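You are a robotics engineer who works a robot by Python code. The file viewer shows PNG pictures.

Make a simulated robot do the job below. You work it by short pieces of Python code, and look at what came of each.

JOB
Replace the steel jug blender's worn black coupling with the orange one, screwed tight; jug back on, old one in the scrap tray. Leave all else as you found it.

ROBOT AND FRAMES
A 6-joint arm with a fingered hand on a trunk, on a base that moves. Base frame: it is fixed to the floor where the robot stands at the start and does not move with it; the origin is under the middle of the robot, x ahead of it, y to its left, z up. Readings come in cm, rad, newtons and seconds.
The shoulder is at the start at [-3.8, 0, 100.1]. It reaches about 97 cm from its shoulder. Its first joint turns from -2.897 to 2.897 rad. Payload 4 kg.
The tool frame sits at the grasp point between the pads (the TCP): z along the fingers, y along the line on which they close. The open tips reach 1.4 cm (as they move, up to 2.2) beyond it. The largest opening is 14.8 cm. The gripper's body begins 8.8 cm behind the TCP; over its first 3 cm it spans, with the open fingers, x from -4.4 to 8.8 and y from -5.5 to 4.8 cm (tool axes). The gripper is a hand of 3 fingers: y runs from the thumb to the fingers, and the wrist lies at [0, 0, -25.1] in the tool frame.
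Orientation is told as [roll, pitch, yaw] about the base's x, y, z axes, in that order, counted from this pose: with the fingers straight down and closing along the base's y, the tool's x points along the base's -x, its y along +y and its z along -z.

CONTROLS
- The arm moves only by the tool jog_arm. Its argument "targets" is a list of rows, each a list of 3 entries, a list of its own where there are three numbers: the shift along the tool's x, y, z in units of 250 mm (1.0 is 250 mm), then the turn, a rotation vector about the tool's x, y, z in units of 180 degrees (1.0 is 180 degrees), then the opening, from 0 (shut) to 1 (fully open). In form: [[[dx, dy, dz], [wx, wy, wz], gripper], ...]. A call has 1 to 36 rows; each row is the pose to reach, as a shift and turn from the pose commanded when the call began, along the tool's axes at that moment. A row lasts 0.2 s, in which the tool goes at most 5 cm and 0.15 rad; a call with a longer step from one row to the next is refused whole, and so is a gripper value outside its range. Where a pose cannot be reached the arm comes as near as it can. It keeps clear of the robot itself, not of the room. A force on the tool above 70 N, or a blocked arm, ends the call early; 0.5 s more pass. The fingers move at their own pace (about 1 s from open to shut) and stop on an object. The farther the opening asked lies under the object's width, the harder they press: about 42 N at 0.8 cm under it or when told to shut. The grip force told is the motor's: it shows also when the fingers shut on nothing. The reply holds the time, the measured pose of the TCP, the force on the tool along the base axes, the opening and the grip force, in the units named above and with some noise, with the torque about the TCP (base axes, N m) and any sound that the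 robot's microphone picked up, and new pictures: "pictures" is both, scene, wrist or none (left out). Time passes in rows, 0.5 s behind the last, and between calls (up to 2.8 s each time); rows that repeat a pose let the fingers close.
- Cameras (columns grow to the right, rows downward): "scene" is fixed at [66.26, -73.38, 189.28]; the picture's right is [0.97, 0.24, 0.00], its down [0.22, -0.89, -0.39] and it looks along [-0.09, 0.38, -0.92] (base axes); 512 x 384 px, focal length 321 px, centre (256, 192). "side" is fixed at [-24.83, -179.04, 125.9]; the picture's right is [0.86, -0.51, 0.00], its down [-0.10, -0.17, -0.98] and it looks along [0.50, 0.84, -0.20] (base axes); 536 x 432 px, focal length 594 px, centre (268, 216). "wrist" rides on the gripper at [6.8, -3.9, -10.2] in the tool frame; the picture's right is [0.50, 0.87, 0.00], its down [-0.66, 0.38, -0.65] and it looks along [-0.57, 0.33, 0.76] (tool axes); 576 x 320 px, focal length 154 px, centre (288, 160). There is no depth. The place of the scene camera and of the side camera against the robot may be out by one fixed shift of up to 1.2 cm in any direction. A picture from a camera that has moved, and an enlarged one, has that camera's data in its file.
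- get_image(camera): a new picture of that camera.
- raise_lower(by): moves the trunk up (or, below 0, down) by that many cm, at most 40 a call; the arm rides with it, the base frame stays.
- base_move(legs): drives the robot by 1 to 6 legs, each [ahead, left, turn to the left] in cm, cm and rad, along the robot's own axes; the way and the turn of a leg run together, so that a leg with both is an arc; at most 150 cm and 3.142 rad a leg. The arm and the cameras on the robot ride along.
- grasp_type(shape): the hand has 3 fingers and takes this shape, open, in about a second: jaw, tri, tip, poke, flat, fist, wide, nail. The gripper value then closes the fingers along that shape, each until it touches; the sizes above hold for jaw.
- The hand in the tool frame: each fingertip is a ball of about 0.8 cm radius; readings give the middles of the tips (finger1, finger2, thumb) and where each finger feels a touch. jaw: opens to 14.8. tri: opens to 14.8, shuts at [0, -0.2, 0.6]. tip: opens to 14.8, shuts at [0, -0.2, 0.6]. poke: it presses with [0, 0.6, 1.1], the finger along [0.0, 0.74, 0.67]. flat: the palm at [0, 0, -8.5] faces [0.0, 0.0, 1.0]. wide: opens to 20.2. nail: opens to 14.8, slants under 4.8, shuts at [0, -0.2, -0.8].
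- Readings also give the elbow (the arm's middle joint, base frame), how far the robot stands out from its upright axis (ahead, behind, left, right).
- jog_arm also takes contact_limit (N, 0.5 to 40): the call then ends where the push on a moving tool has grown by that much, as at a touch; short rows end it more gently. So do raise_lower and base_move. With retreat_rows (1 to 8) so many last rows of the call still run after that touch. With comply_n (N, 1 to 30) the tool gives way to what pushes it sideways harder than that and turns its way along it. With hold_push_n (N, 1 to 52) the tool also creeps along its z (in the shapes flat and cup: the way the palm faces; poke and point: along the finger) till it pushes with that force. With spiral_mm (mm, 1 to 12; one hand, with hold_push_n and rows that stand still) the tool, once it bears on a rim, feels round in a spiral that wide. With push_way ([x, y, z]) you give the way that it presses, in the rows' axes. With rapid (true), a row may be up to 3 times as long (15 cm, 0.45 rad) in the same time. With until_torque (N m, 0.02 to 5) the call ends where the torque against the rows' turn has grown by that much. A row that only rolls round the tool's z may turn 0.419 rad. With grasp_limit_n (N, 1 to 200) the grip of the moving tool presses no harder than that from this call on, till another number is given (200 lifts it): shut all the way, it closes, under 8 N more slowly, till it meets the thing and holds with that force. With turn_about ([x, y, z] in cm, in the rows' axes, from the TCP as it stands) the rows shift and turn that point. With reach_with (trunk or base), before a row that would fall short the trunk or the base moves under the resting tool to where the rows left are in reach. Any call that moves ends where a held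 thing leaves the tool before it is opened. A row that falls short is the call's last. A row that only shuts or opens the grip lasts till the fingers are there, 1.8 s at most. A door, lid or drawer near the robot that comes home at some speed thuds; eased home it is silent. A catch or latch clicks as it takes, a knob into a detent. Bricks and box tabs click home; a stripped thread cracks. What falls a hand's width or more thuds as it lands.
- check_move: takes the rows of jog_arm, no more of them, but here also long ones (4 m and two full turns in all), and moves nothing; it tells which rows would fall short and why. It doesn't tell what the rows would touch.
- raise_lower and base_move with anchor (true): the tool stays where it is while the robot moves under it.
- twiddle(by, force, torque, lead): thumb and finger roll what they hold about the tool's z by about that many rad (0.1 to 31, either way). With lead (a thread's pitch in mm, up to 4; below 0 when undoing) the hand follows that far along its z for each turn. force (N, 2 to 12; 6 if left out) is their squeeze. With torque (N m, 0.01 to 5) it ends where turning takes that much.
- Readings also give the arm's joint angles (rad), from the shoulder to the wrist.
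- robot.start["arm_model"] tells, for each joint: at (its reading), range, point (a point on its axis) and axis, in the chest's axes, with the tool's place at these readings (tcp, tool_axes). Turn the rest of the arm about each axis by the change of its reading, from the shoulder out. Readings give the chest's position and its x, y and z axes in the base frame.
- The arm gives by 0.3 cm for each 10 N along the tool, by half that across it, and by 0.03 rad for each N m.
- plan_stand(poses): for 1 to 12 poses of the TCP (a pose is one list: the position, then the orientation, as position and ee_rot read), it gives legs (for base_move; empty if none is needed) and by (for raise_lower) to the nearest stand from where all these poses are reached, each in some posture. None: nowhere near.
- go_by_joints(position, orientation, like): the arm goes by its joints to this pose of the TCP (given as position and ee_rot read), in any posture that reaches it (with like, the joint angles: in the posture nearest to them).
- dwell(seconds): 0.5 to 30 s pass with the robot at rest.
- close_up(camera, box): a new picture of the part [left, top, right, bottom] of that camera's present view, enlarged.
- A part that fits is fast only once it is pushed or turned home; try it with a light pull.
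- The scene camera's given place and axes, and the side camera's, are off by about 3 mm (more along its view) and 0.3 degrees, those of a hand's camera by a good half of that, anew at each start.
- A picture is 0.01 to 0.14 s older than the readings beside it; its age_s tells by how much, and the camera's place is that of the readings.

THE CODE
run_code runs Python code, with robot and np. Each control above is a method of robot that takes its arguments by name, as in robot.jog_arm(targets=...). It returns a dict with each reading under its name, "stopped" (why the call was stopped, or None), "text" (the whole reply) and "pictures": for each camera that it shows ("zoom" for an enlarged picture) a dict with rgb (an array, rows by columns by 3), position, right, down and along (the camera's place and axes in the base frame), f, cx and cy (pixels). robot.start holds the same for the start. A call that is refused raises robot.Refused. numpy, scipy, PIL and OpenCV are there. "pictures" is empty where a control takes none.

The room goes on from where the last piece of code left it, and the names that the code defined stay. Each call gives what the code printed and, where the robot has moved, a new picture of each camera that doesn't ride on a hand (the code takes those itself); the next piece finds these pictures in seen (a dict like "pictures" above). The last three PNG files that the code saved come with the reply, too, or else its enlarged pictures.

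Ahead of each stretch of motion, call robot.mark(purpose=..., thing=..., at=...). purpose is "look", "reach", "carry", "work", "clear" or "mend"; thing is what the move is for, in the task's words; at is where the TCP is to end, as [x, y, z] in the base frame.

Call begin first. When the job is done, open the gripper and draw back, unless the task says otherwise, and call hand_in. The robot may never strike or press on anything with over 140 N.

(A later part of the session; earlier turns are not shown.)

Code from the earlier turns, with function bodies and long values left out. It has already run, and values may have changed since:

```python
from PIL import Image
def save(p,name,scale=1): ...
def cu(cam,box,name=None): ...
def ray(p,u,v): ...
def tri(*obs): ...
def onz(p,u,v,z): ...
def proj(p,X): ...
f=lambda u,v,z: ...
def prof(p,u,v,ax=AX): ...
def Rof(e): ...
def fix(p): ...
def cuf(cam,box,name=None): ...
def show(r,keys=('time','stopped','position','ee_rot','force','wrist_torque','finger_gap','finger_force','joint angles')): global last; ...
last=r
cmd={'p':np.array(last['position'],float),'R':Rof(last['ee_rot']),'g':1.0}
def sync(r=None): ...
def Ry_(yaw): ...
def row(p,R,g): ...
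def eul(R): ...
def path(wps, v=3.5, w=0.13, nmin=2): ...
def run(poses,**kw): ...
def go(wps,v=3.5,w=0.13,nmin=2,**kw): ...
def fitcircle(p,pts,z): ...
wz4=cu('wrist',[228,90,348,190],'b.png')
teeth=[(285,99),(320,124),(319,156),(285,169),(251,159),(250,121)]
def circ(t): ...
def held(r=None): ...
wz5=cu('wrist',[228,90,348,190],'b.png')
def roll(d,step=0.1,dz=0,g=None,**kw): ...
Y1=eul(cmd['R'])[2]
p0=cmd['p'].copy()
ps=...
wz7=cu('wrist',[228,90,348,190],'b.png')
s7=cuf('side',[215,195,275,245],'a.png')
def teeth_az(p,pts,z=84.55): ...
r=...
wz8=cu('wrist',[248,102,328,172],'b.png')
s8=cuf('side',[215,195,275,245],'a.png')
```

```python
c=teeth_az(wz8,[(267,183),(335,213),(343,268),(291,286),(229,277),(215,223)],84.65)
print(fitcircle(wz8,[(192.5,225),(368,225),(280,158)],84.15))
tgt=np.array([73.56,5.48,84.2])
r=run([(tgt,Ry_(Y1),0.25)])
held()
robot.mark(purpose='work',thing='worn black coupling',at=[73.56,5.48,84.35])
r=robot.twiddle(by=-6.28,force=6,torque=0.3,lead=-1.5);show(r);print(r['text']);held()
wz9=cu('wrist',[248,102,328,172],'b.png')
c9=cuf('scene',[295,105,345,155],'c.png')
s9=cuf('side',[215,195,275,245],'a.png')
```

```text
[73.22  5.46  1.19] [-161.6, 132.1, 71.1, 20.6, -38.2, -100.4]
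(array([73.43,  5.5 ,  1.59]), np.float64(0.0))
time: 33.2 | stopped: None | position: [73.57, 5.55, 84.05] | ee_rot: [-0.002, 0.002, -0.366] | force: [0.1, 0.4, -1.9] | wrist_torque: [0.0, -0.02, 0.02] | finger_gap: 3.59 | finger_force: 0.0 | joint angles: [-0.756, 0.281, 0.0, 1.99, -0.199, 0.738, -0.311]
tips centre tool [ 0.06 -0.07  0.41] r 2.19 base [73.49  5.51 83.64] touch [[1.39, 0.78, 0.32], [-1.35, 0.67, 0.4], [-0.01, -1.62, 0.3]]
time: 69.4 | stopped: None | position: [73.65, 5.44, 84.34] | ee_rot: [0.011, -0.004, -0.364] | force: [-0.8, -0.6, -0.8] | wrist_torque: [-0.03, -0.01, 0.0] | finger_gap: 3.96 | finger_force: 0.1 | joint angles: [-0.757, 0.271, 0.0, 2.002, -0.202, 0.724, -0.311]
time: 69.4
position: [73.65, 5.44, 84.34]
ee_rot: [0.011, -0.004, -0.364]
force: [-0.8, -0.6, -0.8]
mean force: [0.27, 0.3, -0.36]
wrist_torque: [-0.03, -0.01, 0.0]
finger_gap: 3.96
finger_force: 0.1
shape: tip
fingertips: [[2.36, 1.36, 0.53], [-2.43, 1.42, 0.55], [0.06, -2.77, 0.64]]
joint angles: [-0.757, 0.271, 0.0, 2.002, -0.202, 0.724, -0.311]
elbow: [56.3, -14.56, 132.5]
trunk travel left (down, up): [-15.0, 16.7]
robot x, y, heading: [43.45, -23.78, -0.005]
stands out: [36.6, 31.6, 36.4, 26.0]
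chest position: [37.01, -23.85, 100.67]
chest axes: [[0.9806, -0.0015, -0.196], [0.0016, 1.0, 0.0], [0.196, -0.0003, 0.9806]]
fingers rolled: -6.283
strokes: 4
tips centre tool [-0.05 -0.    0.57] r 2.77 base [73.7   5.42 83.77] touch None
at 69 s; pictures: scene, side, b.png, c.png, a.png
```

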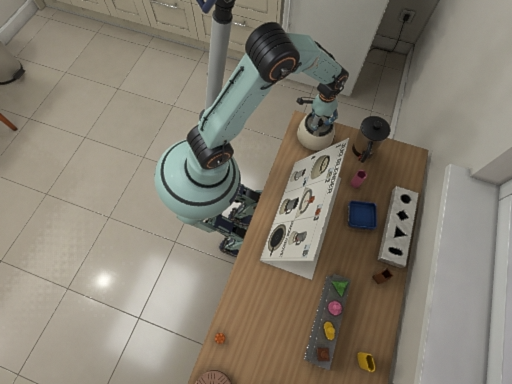

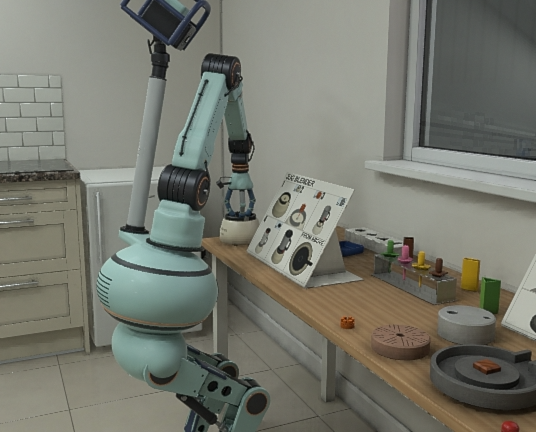

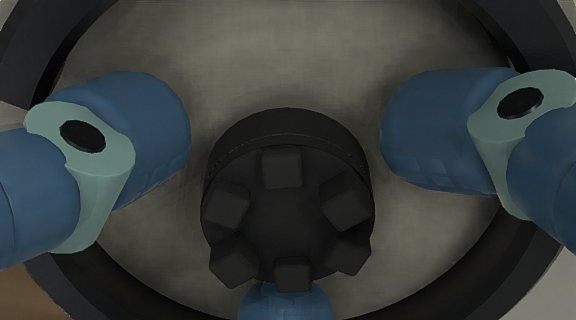

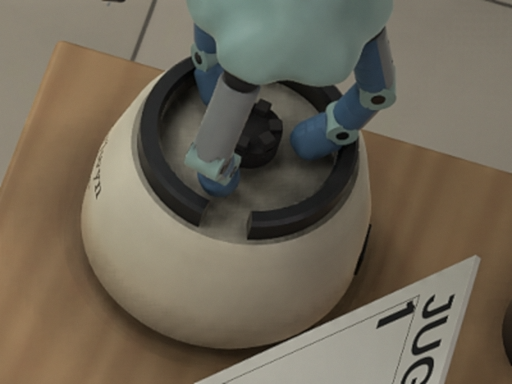

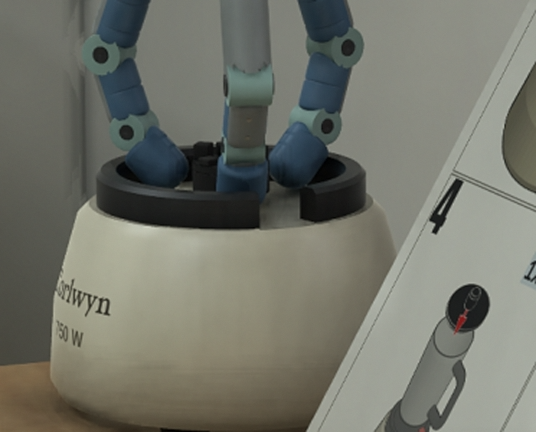

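```python
def crop(p,box,s=5):
    im=Image.fromarray(np.asarray(p['rgb']).astype(np.uint8)).crop(box)
    g=np.asarray(im).astype(float);g=np.clip((g/255)**0.55*330-20,0,255)
    return Image.fromarray(g.astype(np.uint8)).resize((im.width*s,im.height*s),Image.BICUBIC)
def side_by(ims,name):
    W=sum(i.width for i in ims);H=max(i.height for i in ims);o=Image.new('RGB',(W,H));x=0
    for i in ims:o.paste(i,(x,0));x+=i.width
    o.save(name)
side_by([crop(p,(180,125,240,205),6) for p in (s7,s8,s9)],'a.png')
c=teeth_az(wz9,[(282,168),(346,206),(347,259),(292,275),(233,266),(225,210)],84.8)
```

```text
[73.31  5.4   1.19] [-168.1, 124.8, 66.8, 15.1, -39.3, -102.9]
at 69 s; pictures: a.png
```

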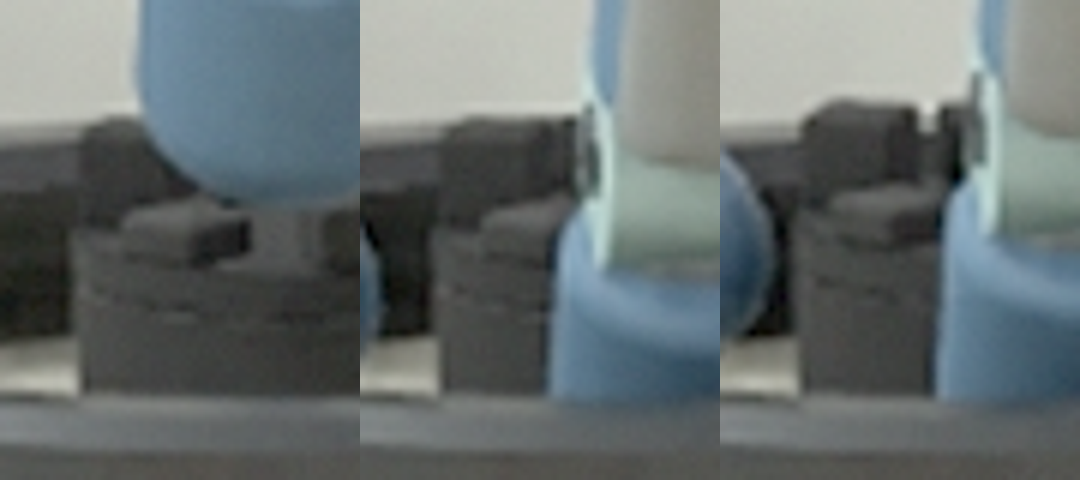

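```python
robot.mark(purpose='work',thing='worn black coupling',at=[73.56,5.48,84.8])
r=robot.twiddle(by=-25,force=6,torque=0.3,lead=-1.25);show(r);print(r['text']);held()
wz10=cu('wrist',[248,102,328,172],'b.png')
c10=cuf('scene',[295,105,345,155],'c.png')
s10=cuf('side',[215,195,275,245],'a.png')
```

```text
time: 131.9 | stopped: None | position: [73.61, 5.5, 84.5] | ee_rot: [0.001, -0.004, 1.913] | force: [0.0, -0.5, 0.6] | wrist_torque: [0.03, -0.01, 0.01] | finger_gap: 3.38 | finger_force: 0.1 | joint angles: [-0.756, 0.274, 0.0, 1.988, -0.194, 0.747, -2.597]
time: 131.9
position: [73.61, 5.5, 84.5]
ee_rot: [0.001, -0.004, 1.913]
force: [0.0, -0.5, 0.6]
mean force: [-0.09, -0.16, -0.13]
wrist_torque: [0.03, -0.01, 0.01]
finger_gap: 3.38
finger_force: 0.1
shape: tip
fingertips: [[2.22, 1.18, 0.62], [-2.16, 1.29, 0.66], [0.02, -2.61, 0.58]]
joint angles: [-0.756, 0.274, 0.0, 1.988, -0.194, 0.747, -2.597]
elbow: [56.66, -14.48, 132.21]
trunk travel left (down, up): [-15.0, 16.7]
robot x, y, heading: [43.45, -23.78, -0.005]
stands out: [38.4, 31.6, 36.4, 26.0]
chest position: [37.01, -23.85, 100.67]
chest axes: [[0.9806, -0.0015, -0.196], [0.0016, 1.0, 0.0], [0.196, -0.0003, 0.9806]]
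fingers rolled: -14.835
strokes: 6
tips centre tool [-0.   -0.06  0.62] r 2.55 base [73.67  5.53 83.88] touch None
at 132 s; pictures: scene, side, b.png, c.png, a.png
```

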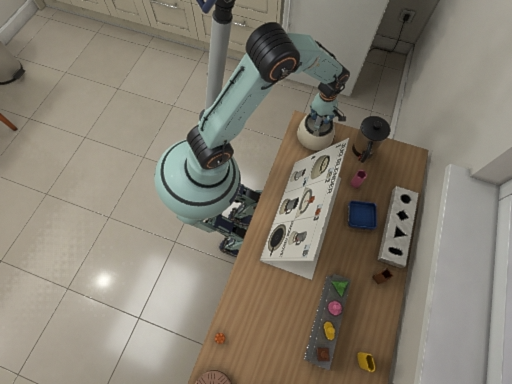

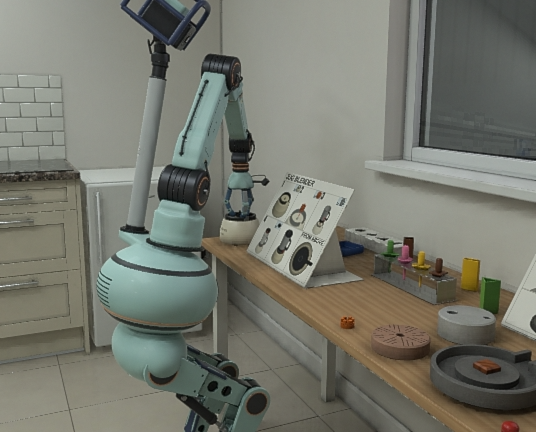

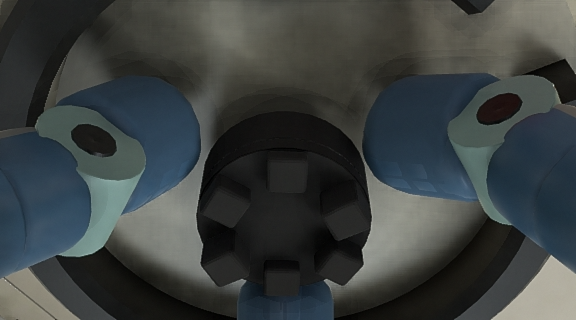

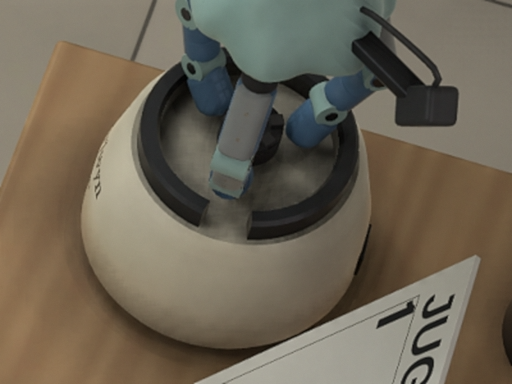

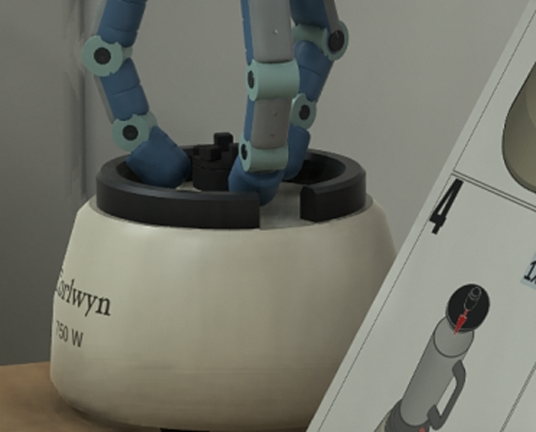

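```python
side_by([crop(p,(180,120,250,205),5) for p in (s7,s9,s10)],'d.png')
robot.mark(purpose='work',thing='worn black coupling',at=[73.56,5.48,84.9])
r=robot.twiddle(by=-19,force=6,lead=-1.25);show(r);print(r['text']);held()
wz11=cu('wrist',[248,102,328,172],'b.png')
s11=cuf('side',[215,195,275,245],'a.png')
```

```text
time: 161.5 | stopped: it has come off its thread and is still held | position: [73.64, 5.46, 85.08] | ee_rot: [-0.001, 0.0, 1.911] | force: [0.6, 0.4, -0.1] | wrist_torque: [-0.02, -0.02, 0.01] | finger_gap: 2.61 | finger_force: 4.4 | joint angles: [-0.759, 0.267, 0.0, 1.983, -0.199, 0.759, -2.59]
time: 161.5
position: [73.64, 5.46, 85.08]
ee_rot: [-0.001, 0.0, 1.911]
force: [0.6, 0.4, -0.1]
wrist_torque: [-0.02, -0.02, 0.01]
finger_gap: 2.61
finger_force: 4.4
shape: tip
fingertips: [[1.82, 0.99, 0.61], [-1.83, 1.1, 0.59], [-0.12, -2.13, 0.54]]
touch: [[1.29, 0.9, 0.58], [-1.42, 0.78, 0.5], [-0.13, -1.49, 0.54]]
joint angles: [-0.759, 0.267, 0.0, 1.983, -0.199, 0.759, -2.59]
elbow: [56.35, -14.73, 132.63]
trunk travel left (down, up): [-15.0, 16.7]
robot x, y, heading: [43.45, -23.78, -0.005]
stands out: [38.4, 31.6, 36.4, 26.0]
chest position: [37.01, -23.85, 100.67]
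chest axes: [[0.9806, -0.0015, -0.1961], [0.0016, 1.0, 0.0], [0.1961, -0.0003, 0.9806]]
fingers rolled: -6.283
strokes: 3
stopped: it has come off its thread and is still held
tips centre tool [-0.04 -0.02  0.58] r 2.11 base [73.65  5.5  84.5 ] touch [[1.29, 0.9, 0.58], [-1.42, 0.78, 0.5], [-0.13, -1.49, 0.54]]
at 162 s; pictures: scene, side, d.png, b.png, a.png
```

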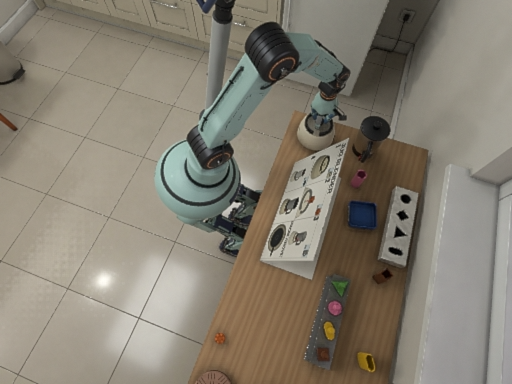

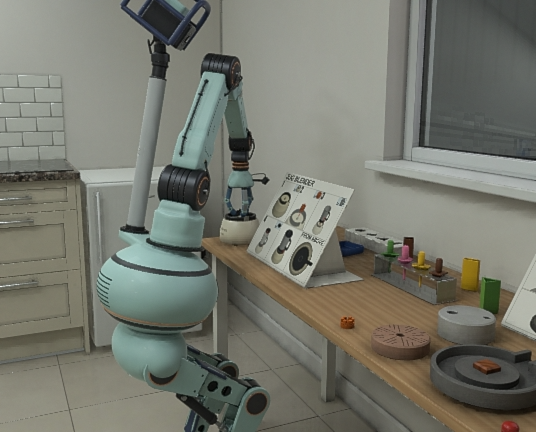

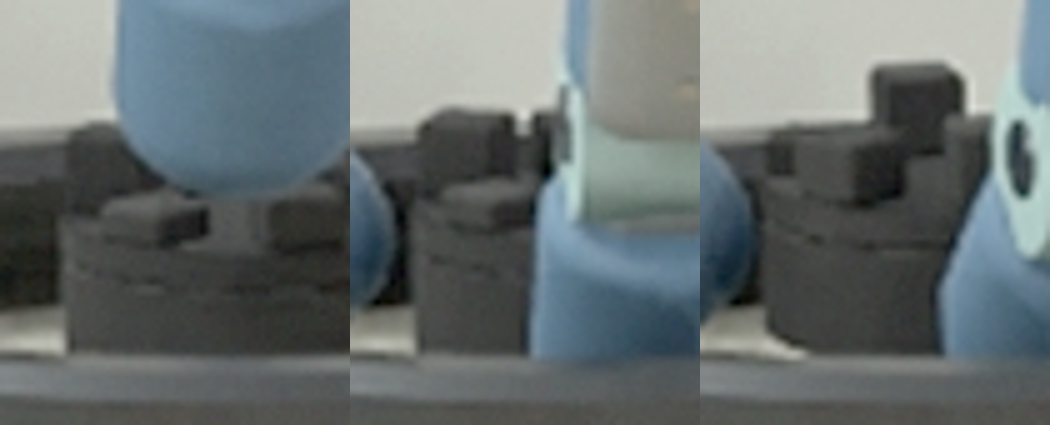

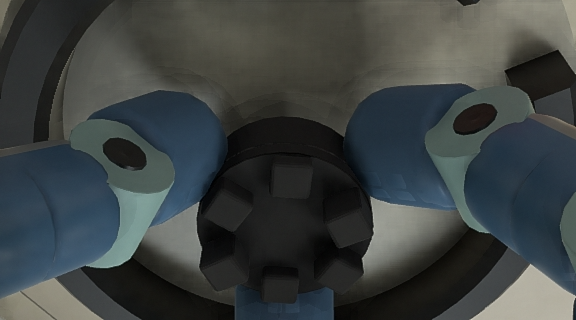

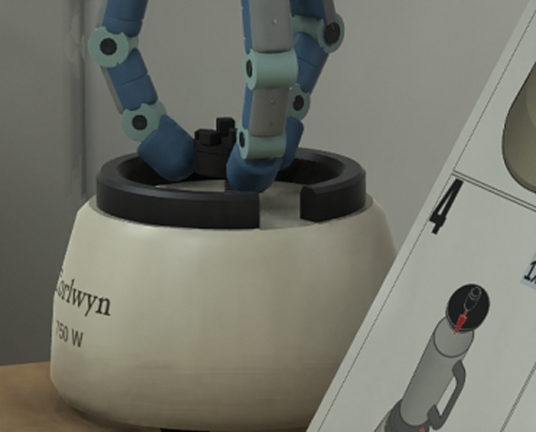

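```python
OFF=dict(p=np.array(last['position']),e=np.array(last['ee_rot']))
sync();cmd['g']=0.0;y0=eul(cmd['R'])[2]
TX,TY=96.1,-25.6
robot.mark(purpose='carry',thing='worn black coupling',at=[TX,TY,75.9])
r=go([(73.64,5.46,88.5,y0,0),(76,3.5,100,1.65,0),(83,-6,106,1.2,0),(93,-21,102,0.65,0),(TX,TY,91,0.5,0),(TX,TY,80,0.5,0)],v=4,grasp_limit_n=7)
held()
wz12=cu('wrist',[208,70,368,210],'b.png')
c12=cuf('scene',[295,105,345,155],'c.png')
s12=cuf('side',[215,195,275,245],'a.png')
```

```text
time: 165.8 | stopped: None | position: [96.16, -25.69, 79.94] | ee_rot: [-0.002, 0.003, 0.503] | force: [0.1, 0.1, 0.9] | wrist_torque: [0.01, 0.02, 0.01] | finger_gap: 2.62 | finger_force: 4.8 | joint angles: [0.028, 0.539, 0.0, 1.566, 0.002, 0.841, -2.103]
tips centre tool [-0.04  0.08  0.61] r 2.07 base [ 96.15 -25.6   79.33] touch [[1.29, 0.89, 0.57], [-1.38, 0.78, 0.54], [-0.18, -1.45, 0.57]]
at 166 s; pictures: scene, side, b.png, c.png, a.png
```

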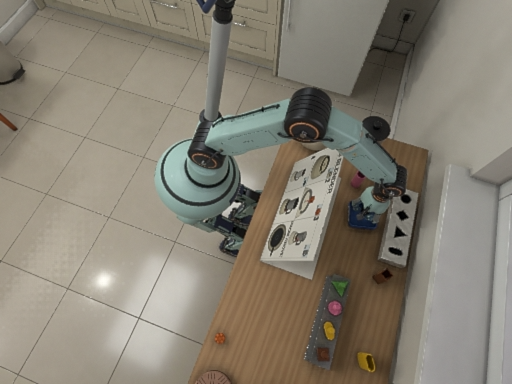

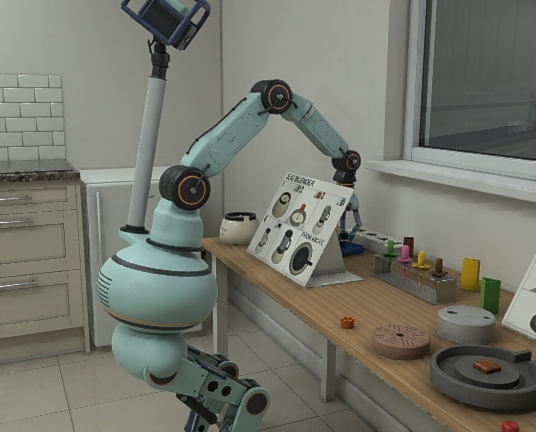

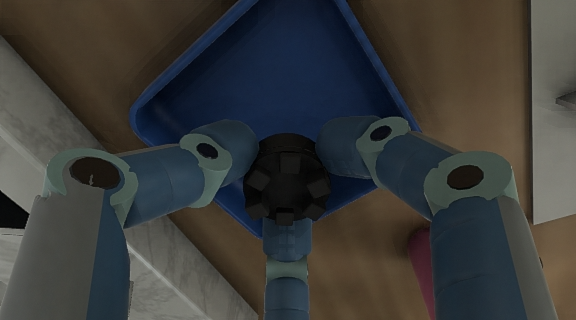

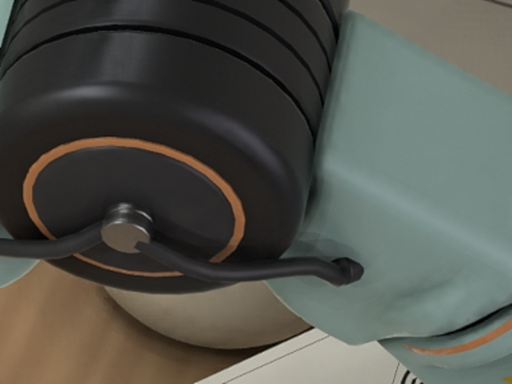

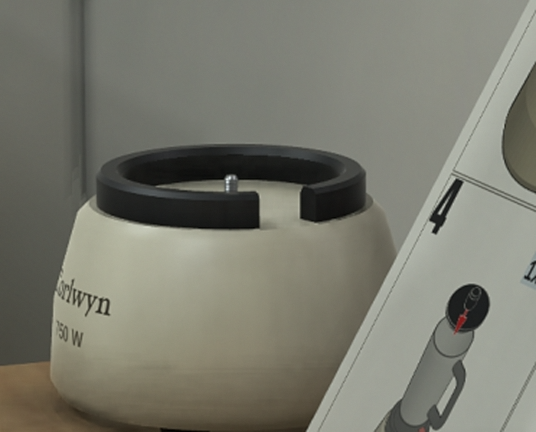

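```python
r=go([(TX,TY,76.6,0.5,0),(TX,TY,75.5,0.5,0)],v=0.7,contact_limit=3)
held()
wz13=cu('wrist',[208,70,368,210],'b.png')
s13=cuf('side',[325,215,385,265],'a.png')
```

```text
time: 168.4 | stopped: stopped in row 8: the force on the tool changed by as much as was asked; the commanded pose now lies on the row's line, as far along as the tool got | position: [96.0, -25.68, 75.9] | ee_rot: [-0.002, 0.002, 0.503] | force: [0.0, -0.5, 1.9] | wrist_torque: [0.01, -0.01, 0.01] | finger_gap: 2.74 | finger_force: 5.0 | joint angles: [0.028, 0.606, 0.0, 1.578, 0.003, 0.763, -2.105]
time: 168.4
position: [96.0, -25.68, 75.9]
ee_rot: [-0.002, 0.002, 0.503]
force: [0.0, -0.5, 1.9]
wrist_torque: [0.01, -0.01, 0.01]
finger_gap: 2.74
finger_force: 5.0
shape: tip
fingertips: [[1.81, 1.14, 0.46], [-1.89, 1.14, 0.59], [0.05, -1.97, 0.46]]
touch: [[1.22, 1.03, 0.5], [-1.54, 0.88, 0.74], [-0.09, -1.56, 0.5]]
joint angles: [0.028, 0.606, 0.0, 1.578, 0.003, 0.763, -2.105]
elbow: [69.37, -24.71, 123.15]
joints allow a turn about the tool's z of: [5.061, -0.873]
trunk travel left (down, up): [-15.0, 16.7]
robot x, y, heading: [43.45, -23.78, -0.005]
stands out: [57.3, 31.6, 36.4, 26.0]
chest position: [37.0, -23.85, 100.67]
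chest axes: [[0.9806, -0.0015, -0.196], [0.0016, 1.0, 0.0], [0.196, -0.0003, 0.9806]]
stopped in row 8: the force on the tool changed by as much as was asked; the commanded pose now lies on the row's line, as far along as the tool got
tips centre tool [-0.04  0.13  0.5 ] r 2.11 base [ 95.97 -25.54  75.4 ] touch [[1.22, 1.03, 0.5], [-1.54, 0.88, 0.74], [-0.09, -1.56, 0.5]]
at 168 s; pictures: scene, side, b.png, a.png
```

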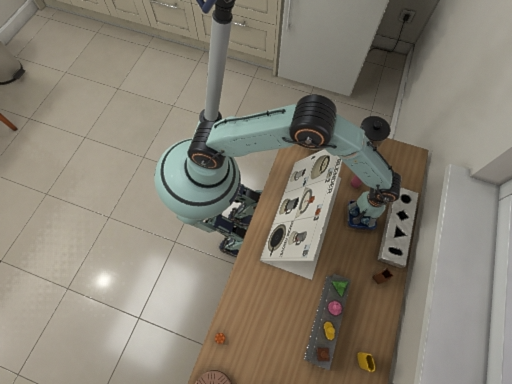

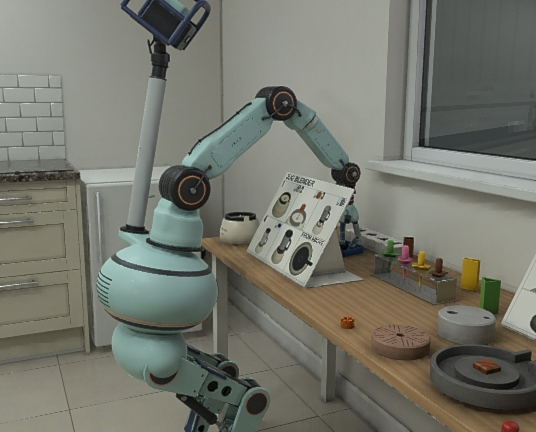

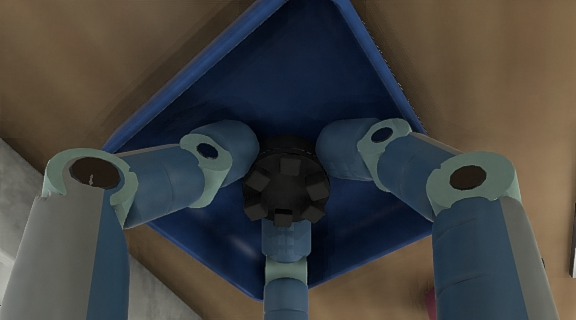

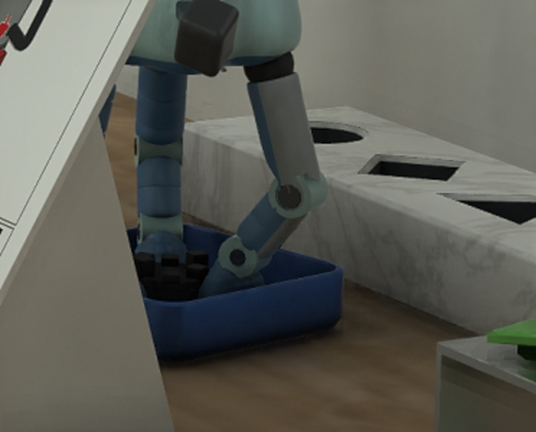

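```python
robot.mark(purpose='clear',thing='worn black coupling',at=[96,-25.7,84])
p0=cmd['p'].copy();R_=cmd['R'].copy()
r=run([(p0+[0,0,0.05],R_,0.22),(p0+[0,0,0.1],R_,0.27),(p0+[0,0,0.3],R_,0.28)])
OX,OY=56.15,-78.15;YO=-0.75
robot.mark(purpose='reach',thing='orange coupling',at=[OX,OY,75.65])
r=go([(96,-25.7,84,0.5,0.28),(94,-29,99,0.42,0.3),(84,-48,107,0.0,0.32),(68,-68,102,-0.45,0.32),(57.2,-77.3,87,-0.72,0.32),(OX,OY,79.5,YO,0.32)],v=4)
held()
wz14=cu('wrist',[228,70,348,190],'b.png')
c14=cuf('scene',[295,105,345,155],'c.png')
t14=cuf('scene',[335,190,390,240],'a.png')
```

```text
time: 169.9 | stopped: None | position: [96.13, -25.5, 76.24] | ee_rot: [-0.002, 0.003, 0.503] | force: [0.0, 0.7, -0.1] | wrist_torque: [0.0, -0.01, -0.01] | finger_gap: 4.25 | finger_force: 0.0 | joint angles: [0.026, 0.602, 0.0, 1.578, 0.002, 0.766, -2.101]
time: 175.7 | stopped: None | position: [56.25, -77.96, 79.37] | ee_rot: [0.004, 0.003, -0.749] | force: [0.4, 0.5, 0.6] | wrist_torque: [0.02, 0.02, 0.01] | finger_gap: 4.72 | finger_force: 0.1 | joint angles: [1.297, 0.698, 0.0, 1.553, 0.255, 0.857, -2.285]
tips centre tool [ 0.02 -0.01  0.62] r 3.1 base [ 56.22 -77.95  78.75] touch None
at 176 s; pictures: scene, side, b.png, c.png, a.png
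```

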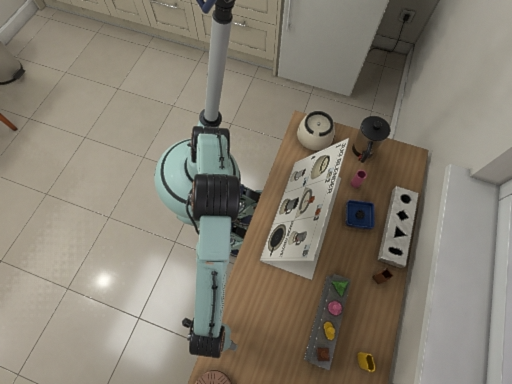

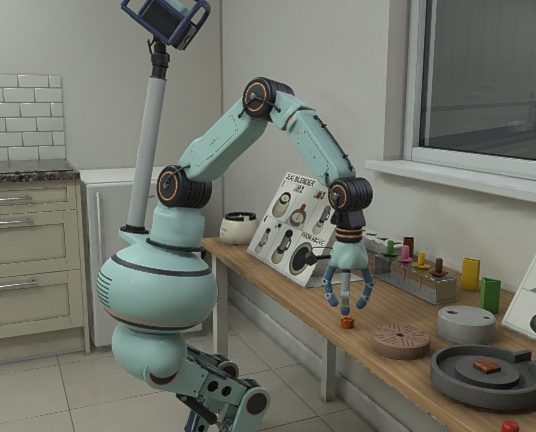

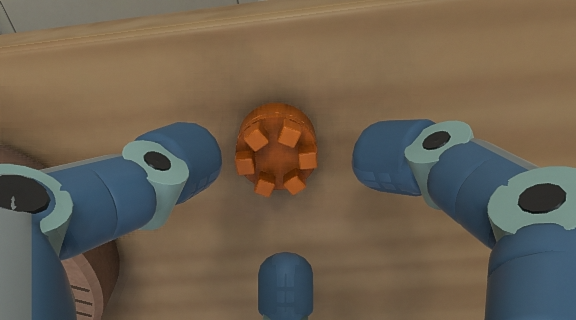

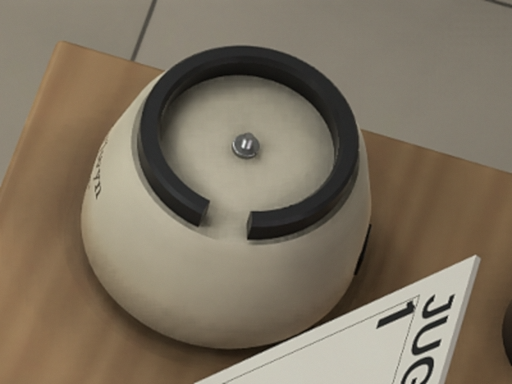

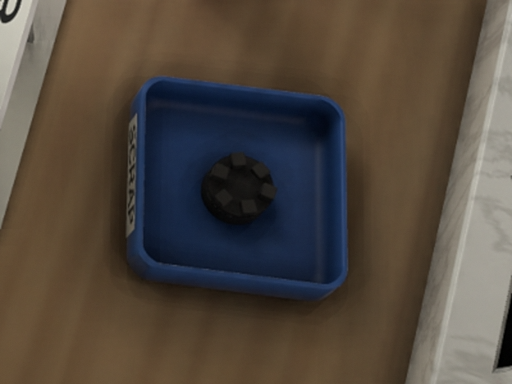

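```python
print('tray',[onz(t14,u,v,77.0) for u,v in [(143,80),(343,100),(345,282),(140,258)]])
ot=[(290,136),(308,160),(295,184),(264,188),(245,165),(256,139)]
for z in (75.8,76.0,76.2): teeth_az(wz14,ot,z)
s14=cuf('side',[315,285,380,340],'a.png')
P=np.array(last['position']);R=Rof(last['ee_rot'])
for t in last['fingertips']: print(proj(s14,P+R@np.array(t)).round(1))
print('shaft',tri((c14,246,142),(s12,231,177)))
z=cuf('scene',[311,116,326,130],'b.png')
sh=cuf('side',[234,211,248,222],'c.png')
```

```text
tray [array([ 89.7 , -21.77,  77.  ]), array([ 99.27, -20.53,  77.  ]), array([100.23, -29.75,  77.  ]), array([ 90.7 , -30.84,  77.  ])]
[ 56.35 -78.37   1.21] [142.0, 82.9, 24.2, -37.1, -98.7, -156.8]
[ 56.23 -78.34   1.19] [141.8, 82.3, 24.4, -36.7, -98.3, -156.9]
[ 56.12 -78.31   1.18] [141.5, 82.7, 24.4, -36.6, -98.5, -157.1]
[185.2 138.6]
[370.1 152.8]
[263.5 201.1]
shaft (array([73.1 ,  4.98, 83.58]), [0.12, 0.12])
at 176 s; pictures: a.png, b.png, c.png
```

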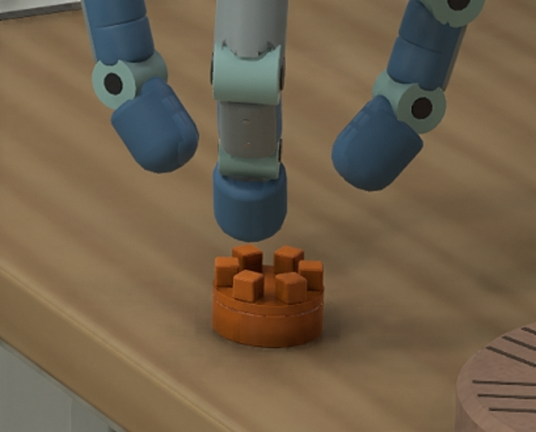

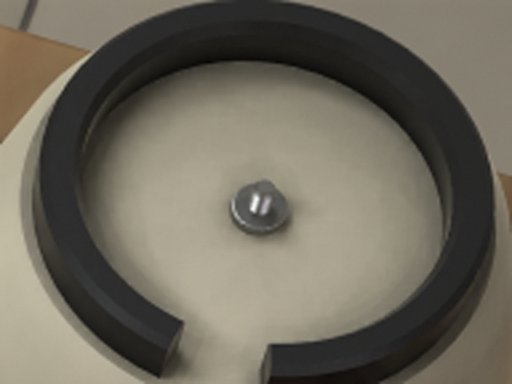

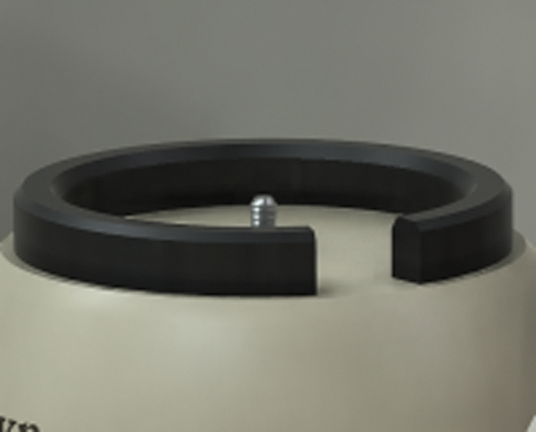

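```python
sync()
robot.mark(purpose='reach',thing='orange coupling',at=[56.28,-78.3,75.65])
r=go([(56.28,-78.3,77.0,YO,0.3),(56.28,-78.3,75.6,YO,0.28)],v=0.9,contact_limit=3)
held()
wz15=cu('wrist',[248,102,328,172],'b.png')
s15=cuf('side',[320,295,375,340],'a.png')
```

```text
time: 177.8 | stopped: None | position: [56.27, -78.38, 75.62] | ee_rot: [-0.002, -0.005, -0.748] | force: [0.1, 0.0, 0.6] | wrist_torque: [-0.01, 0.01, 0.01] | finger_gap: 4.21 | finger_force: 0.1 | joint angles: [1.285, 0.763, 0.0, 1.553, 0.271, 0.784, -2.295]
tips centre tool [0.06 0.05 0.59] r 2.84 base [ 56.26 -78.3   75.03] touch None
at 178 s; pictures: scene, side, b.png, a.png
```

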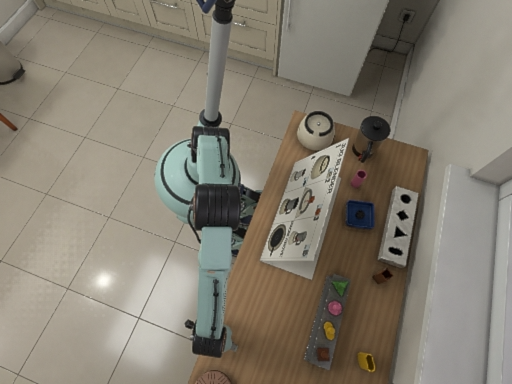

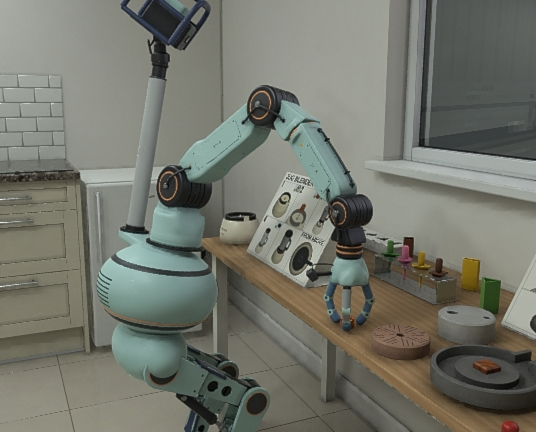

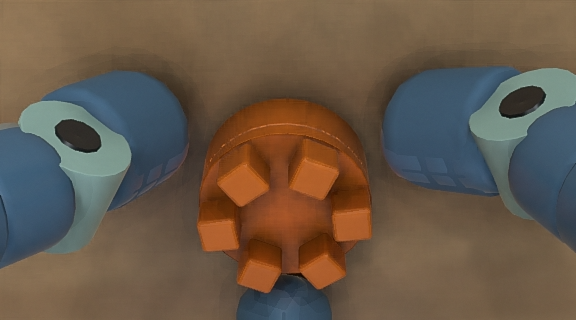

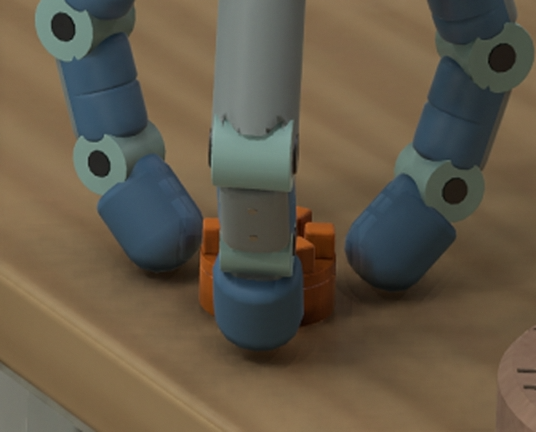

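```python
p=cmd['p']+[0,0,-0.13]
r=run([(p,cmd['R'],0.25),(p,cmd['R'],0.0),(p,cmd['R'],0.0)],grasp_limit_n=7)
held();PICK=np.array(last['position'])
wz16=cu('wrist',[248,102,328,172],'b.png')
s16=cuf('side',[320,295,375,340],'a.png')
```

```text
time: 179.3 | stopped: None | position: [56.3, -78.32, 75.5] | ee_rot: [-0.002, -0.005, -0.748] | force: [-0.1, 0.8, -1.0] | wrist_torque: [0.0, -0.01, 0.0] | finger_gap: 2.81 | finger_force: 7.2 | joint angles: [1.285, 0.764, 0.0, 1.553, 0.272, 0.78, -2.297]
tips centre tool [ 0.05 -0.03  0.53] r 2.11 base [ 56.24 -78.31  74.97] touch [[1.4, 0.87, 0.43], [-1.32, 0.79, 0.28], [-0.09, -1.58, 0.44]]
at 179 s; pictures: scene, side, b.png, a.png
```

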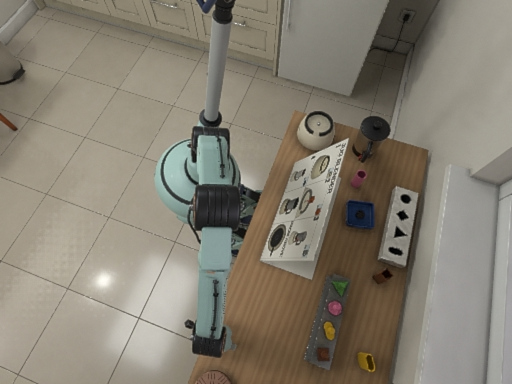

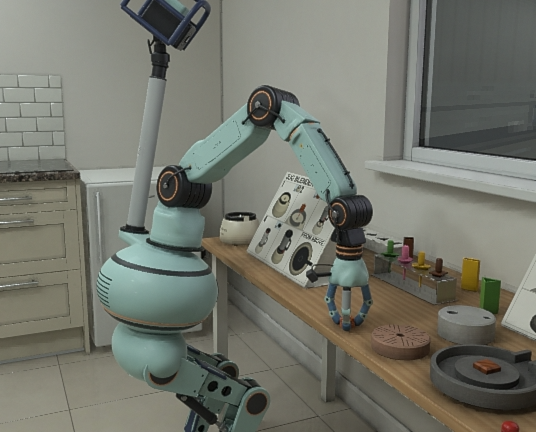

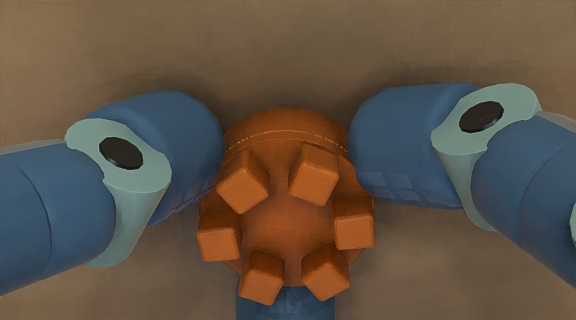

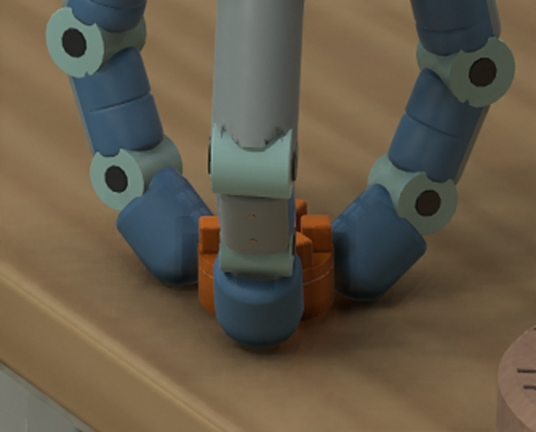

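```python
SX,SY=73.6,5.5;YS=0.56
robot.mark(purpose='carry',thing='orange coupling',at=[SX,SY,85.0])
r=go([(56.3,-78.3,79,YO,0),(59,-70,92,-0.65,0),(65,-50,101,-0.35,0),(71,-20,101,0.15,0),(73.2,1,96,0.5,0),(SX,SY,89.8,YS,0)],v=4)
held()
wz17=cu('wrist',[248,72,328,172],'b.png')
s17=cuf('side',[215,180,275,230],'a.png')
c17=cuf('scene',[295,95,345,145],'c.png')
```

```text
time: 182.5 | stopped: None | position: [66.73, -42.58, 101.09] | ee_rot: [-0.002, -0.001, -0.235] | force: [-0.1, 0.3, 0.8] | wrist_torque: [0.02, 0.0, 0.01] | finger_gap: 2.86 | finger_force: 7.4 | joint angles: [0.719, -0.264, 0.0, 2.126, 0.143, 1.133, -2.107]
tips centre tool [ 0.05 -0.01  0.51] r 2.09 base [ 66.68 -42.58 100.58] touch [[1.31, 0.92, 0.39], [-1.26, 0.76, 0.38], [-0.08, -1.47, 0.33]]
at 183 s; pictures: scene, side, b.png, a.png, c.png
```

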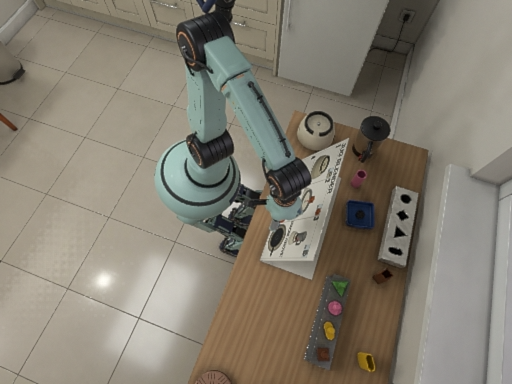

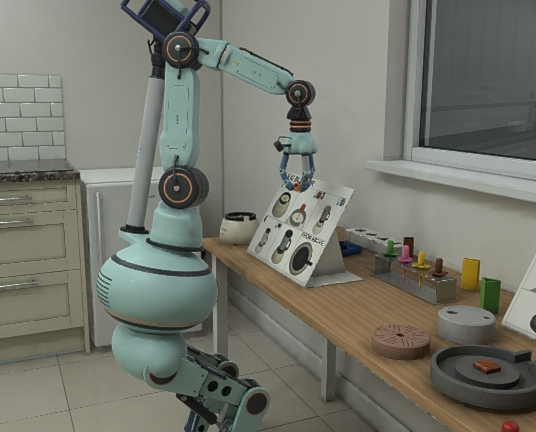

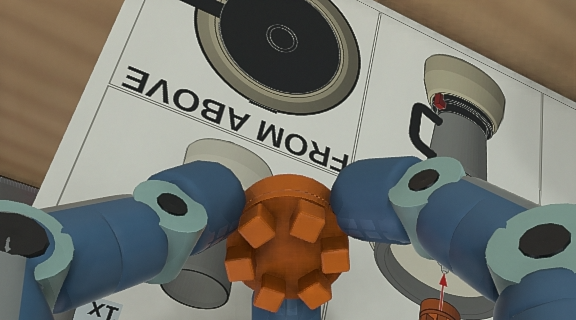

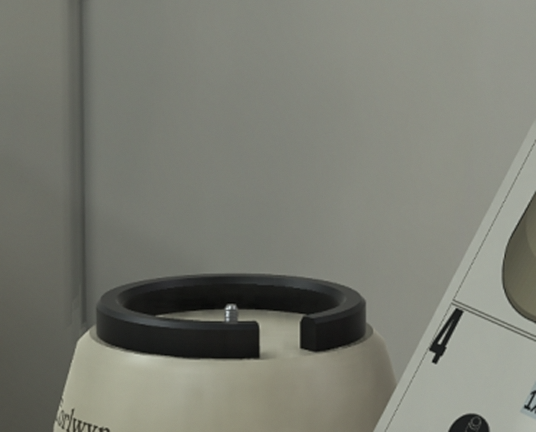

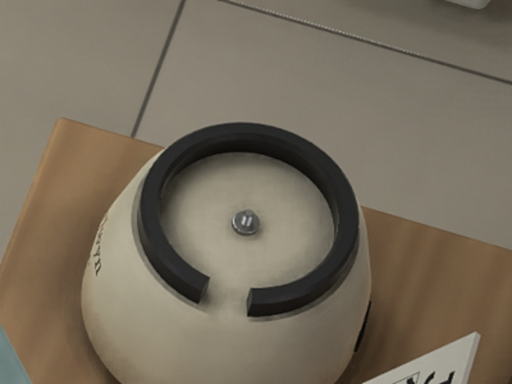

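```python
print(last['text'])
sync()
for wps in ([(71,-20,101,0.15,0),(73.2,1,96,0.5,0),(SX,SY,89.8,YS,0)],[(74,-32,104,-0.05,0),(77,-17,105,0.2,0),(75.5,0,99,0.5,0),(SX,SY,89.8,YS,0)]):
    print(robot.check_move(targets=[row(*q) for q in path(wps,v=4)])['text'])
```

```text
time: 182.5
position: [66.73, -42.58, 101.09]
ee_rot: [-0.002, -0.001, -0.235]
force: [-0.1, 0.3, 0.8]
wrist_torque: [0.02, 0.0, 0.01]
finger_gap: 2.86
finger_force: 7.4
shape: tip
fingertips: [[1.81, 1.13, 0.51], [-1.78, 1.0, 0.52], [0.03, -2.1, 0.5]]
touch: [[1.31, 0.92, 0.39], [-1.26, 0.76, 0.38], [-0.08, -1.47, 0.33]]
joint angles: [0.719, -0.264, 0.0, 2.126, 0.143, 1.133, -2.107]
elbow: [42.79, -19.99, 137.3]
out of reach, approached as far as the arm can: row 14 (row 14: the arm would meet the robot's body; short by 3.6 cm and 0.052 rad)
joints allow a turn about the tool's z of: [5.061, -0.873]
trunk travel left (down, up): [-15.0, 16.7]
robot x, y, heading: [43.45, -23.78, -0.005]
stands out: [29.3, 31.6, 36.4, 26.0]
chest position: [37.02, -23.87, 100.67]
chest axes: [[0.9806, -0.0015, -0.1962], [0.0016, 1.0, 0.0002], [0.1962, -0.0005, 0.9806]]
would fall short: row 1, 2, 3, 4, 5, 6, 7, 8, 9, 10, 11, 12, 13, 14, 15 (row 1: the arm would meet the robot's body; short by 1.0 cm and 0.017 rad; another posture of the arm reaches the last pose; with reach_with the robot looks for a place from which the rows are in reach)
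fingertips at the last pose, as now bent (base frame): [[71.5, 5.2, 89.1], [74.7, 7.1, 89.1], [74.8, 3.5, 89.1]]
would fall short: row 1, 2, 3, 4, 5, 6, 7, 8, 9, 10, 11, 12, 13, 14, 15, 16 (row 1: the arm would meet the robot's body; short by 1.0 cm and 0.017 rad; another posture of the arm reaches the last pose; with reach_with the robot looks for a place from which the rows are in reach)
fingertips at the last pose, as now bent (base frame): [[71.5, 5.2, 89.1], [74.7, 7.1, 89.1], [74.8, 3.5, 89.1]]
at 183 s; pictures: scene, side
```

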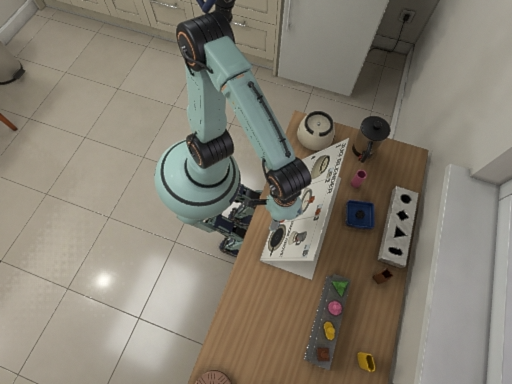

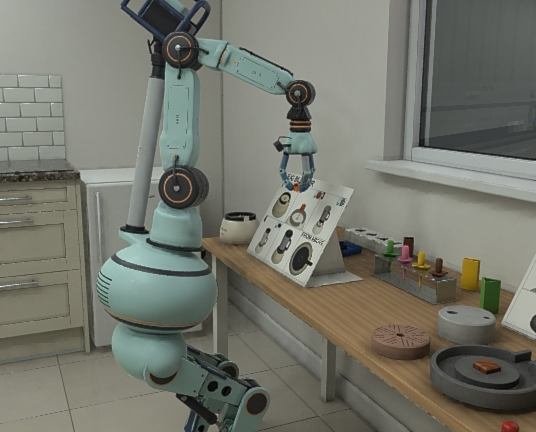

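```python
cands=[[(74,-41,104,-0.17,0),(81,-28,105.5,0.05,0),(81,-10,105,0.35,0),(75.5,2.5,98,0.54,0),(SX,SY,89.8,YS,0)],
       [(74,-42,104,-0.17,0),(84,-29,105.5,0.05,0),(84,-10,105,0.35,0),(76,3,98,0.54,0),(SX,SY,89.8,YS,0)]]
for wps in cands:
    print(robot.check_move(targets=[row(*q) for q in path(wps,v=4)])['text'])
print(robot.check_move(targets=[[[0,0,0],[0,0,0],0]])['text'])
```

```text
every row is in reach
fingertips at the last pose, as now bent (base frame): [[71.5, 5.2, 89.1], [74.7, 7.1, 89.1], [74.8, 3.5, 89.1]]
every row is in reach
fingertips at the last pose, as now bent (base frame): [[71.5, 5.2, 89.1], [74.7, 7.1, 89.1], [74.8, 3.5, 89.1]]
every row is in reach
fingertips at the last pose, as now bent (base frame): [[65.2, -41.2, 100.5], [68.8, -42.2, 100.5], [66.3, -44.8, 100.5]]
at 183 s; pictures: scene, side
```

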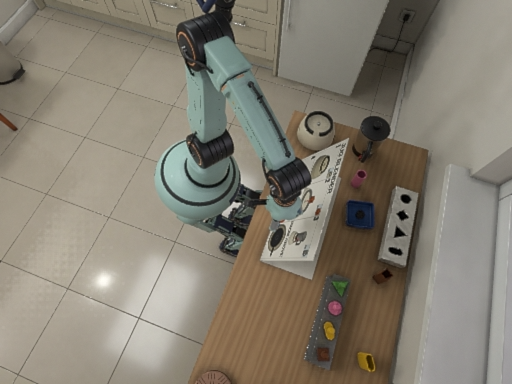

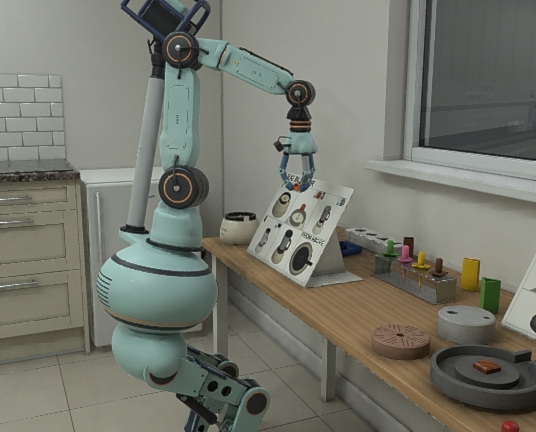

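```python
def run(poses,**kw):
    rows=[row(*q) for q in poses]
    r=robot.jog_arm(targets=rows,**kw)
    show(r)
    if r['stopped'] or 'out of reach' in r['text'] or any(k in kw for k in ('hold_push_n','comply_n')):
        sync(r);print(r['text'])
    else:
        cmd['p']=np.array(poses[-1][0],float);cmd['R']=poses[-1][1]
    cmd['g']=float(poses[-1][2])
    return r
robot.mark(purpose='carry',thing='orange coupling',at=[SX,SY,85.0])
r=go(cands[0],v=4)
held()
wz17=cu('wrist',[248,72,328,172],'b.png')
s17=cuf('side',[215,180,275,230],'a.png')
c17=cuf('scene',[295,95,345,145],'c.png')
```

```text
time: 186.5 | stopped: None | position: [73.67, 5.3, 89.49] | ee_rot: [-0.002, 0.001, 0.559] | force: [0.8, 0.0, 0.0] | wrist_torque: [-0.02, 0.05, 0.02] | finger_gap: 2.82 | finger_force: 6.8 | joint angles: [-0.771, 0.19, 0.0, 1.943, -0.18, 0.876, -1.253]
tips centre tool [-0.03 -0.09  0.55] r 2.06 base [73.74  5.24 88.94] touch [[1.29, 0.76, 0.37], [-1.37, 0.82, 0.36], [-0.05, -1.55, 0.45]]
at 187 s; pictures: scene, side, b.png, a.png, c.png
```

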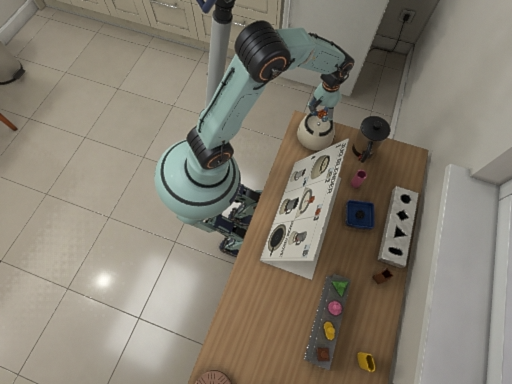

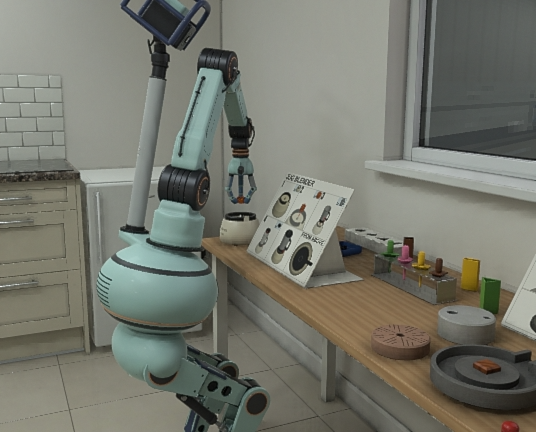

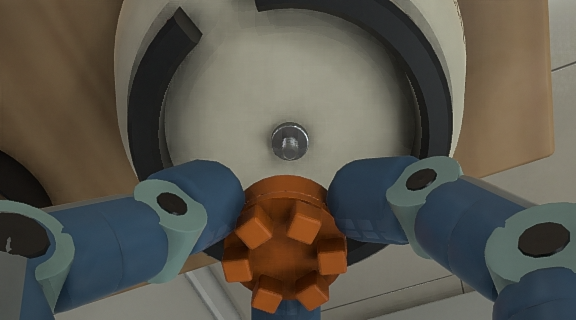

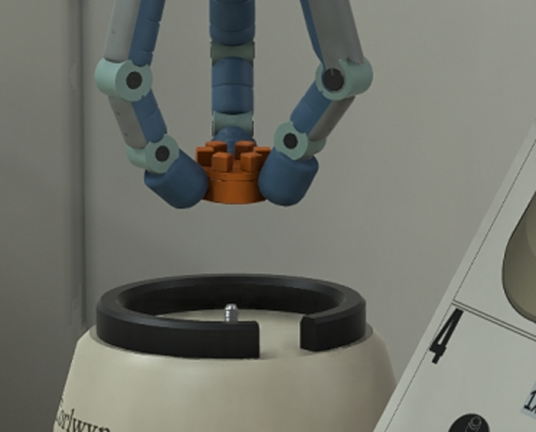

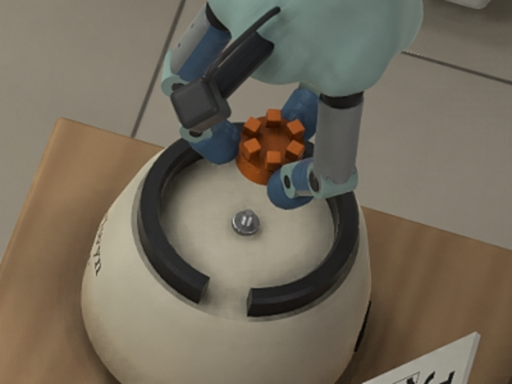

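```python
Xc,res=tri((c17,273.7,135.5),(s17,233.5,148));print('coupling top (fixed cams)',Xc,res)
Xs,res=tri((c17,248,214),(s17,231.5,305));print('shaft top (fixed cams)',Xs,res)
print('collar',onz(c17,245.7,222.5,82.75),onz(c17,245.7,222.5,82.9))
ot=[(305,228),(332,262),(312,297),(266,301),(237,270),(255,234)]
for z in (89.8,89.9,90.0): teeth_az(wz17,ot,z)
for z in (82.7,82.9,83.1): print('collar wrist',z,onz(wz17,290.3,142,z))
print('shaft top wrist',onz(wz17,290,154,83.75))
zz=cu('wrist',[275,104,303,128],'a.png')
zz2=cuf('scene',[308,105,330,128],'b.png')
zz3=cuf('side',[228,192,254,220],'c.png')
```

```text
coupling top (fixed cams) [73.28  5.12 90.2 ] [0.04, 0.04]
shaft top (fixed cams) [73.19  5.22 83.62] [0.06, 0.06]
collar [73.26  5.28 82.75] [73.25  5.17 82.9 ]
[73.76  5.61  1.28] [-140.5, 160.1, 97.6, 38.5, -24.1, -83.7]
[73.72  5.54  1.27] [-140.3, 159.9, 97.7, 38.4, -23.9, -83.7]
[73.68  5.46  1.26] [-140.3, 159.8, 97.2, 38.7, -23.6, -83.6]
collar wrist 82.7 [73.51  5.54 82.7 ]
collar wrist 82.9 [73.47  5.46 82.9 ]
collar wrist 83.1 [73.43  5.38 83.1 ]
shaft top wrist [73.51  5.5  83.75]
at 187 s; pictures: a.png, b.png, c.png
```

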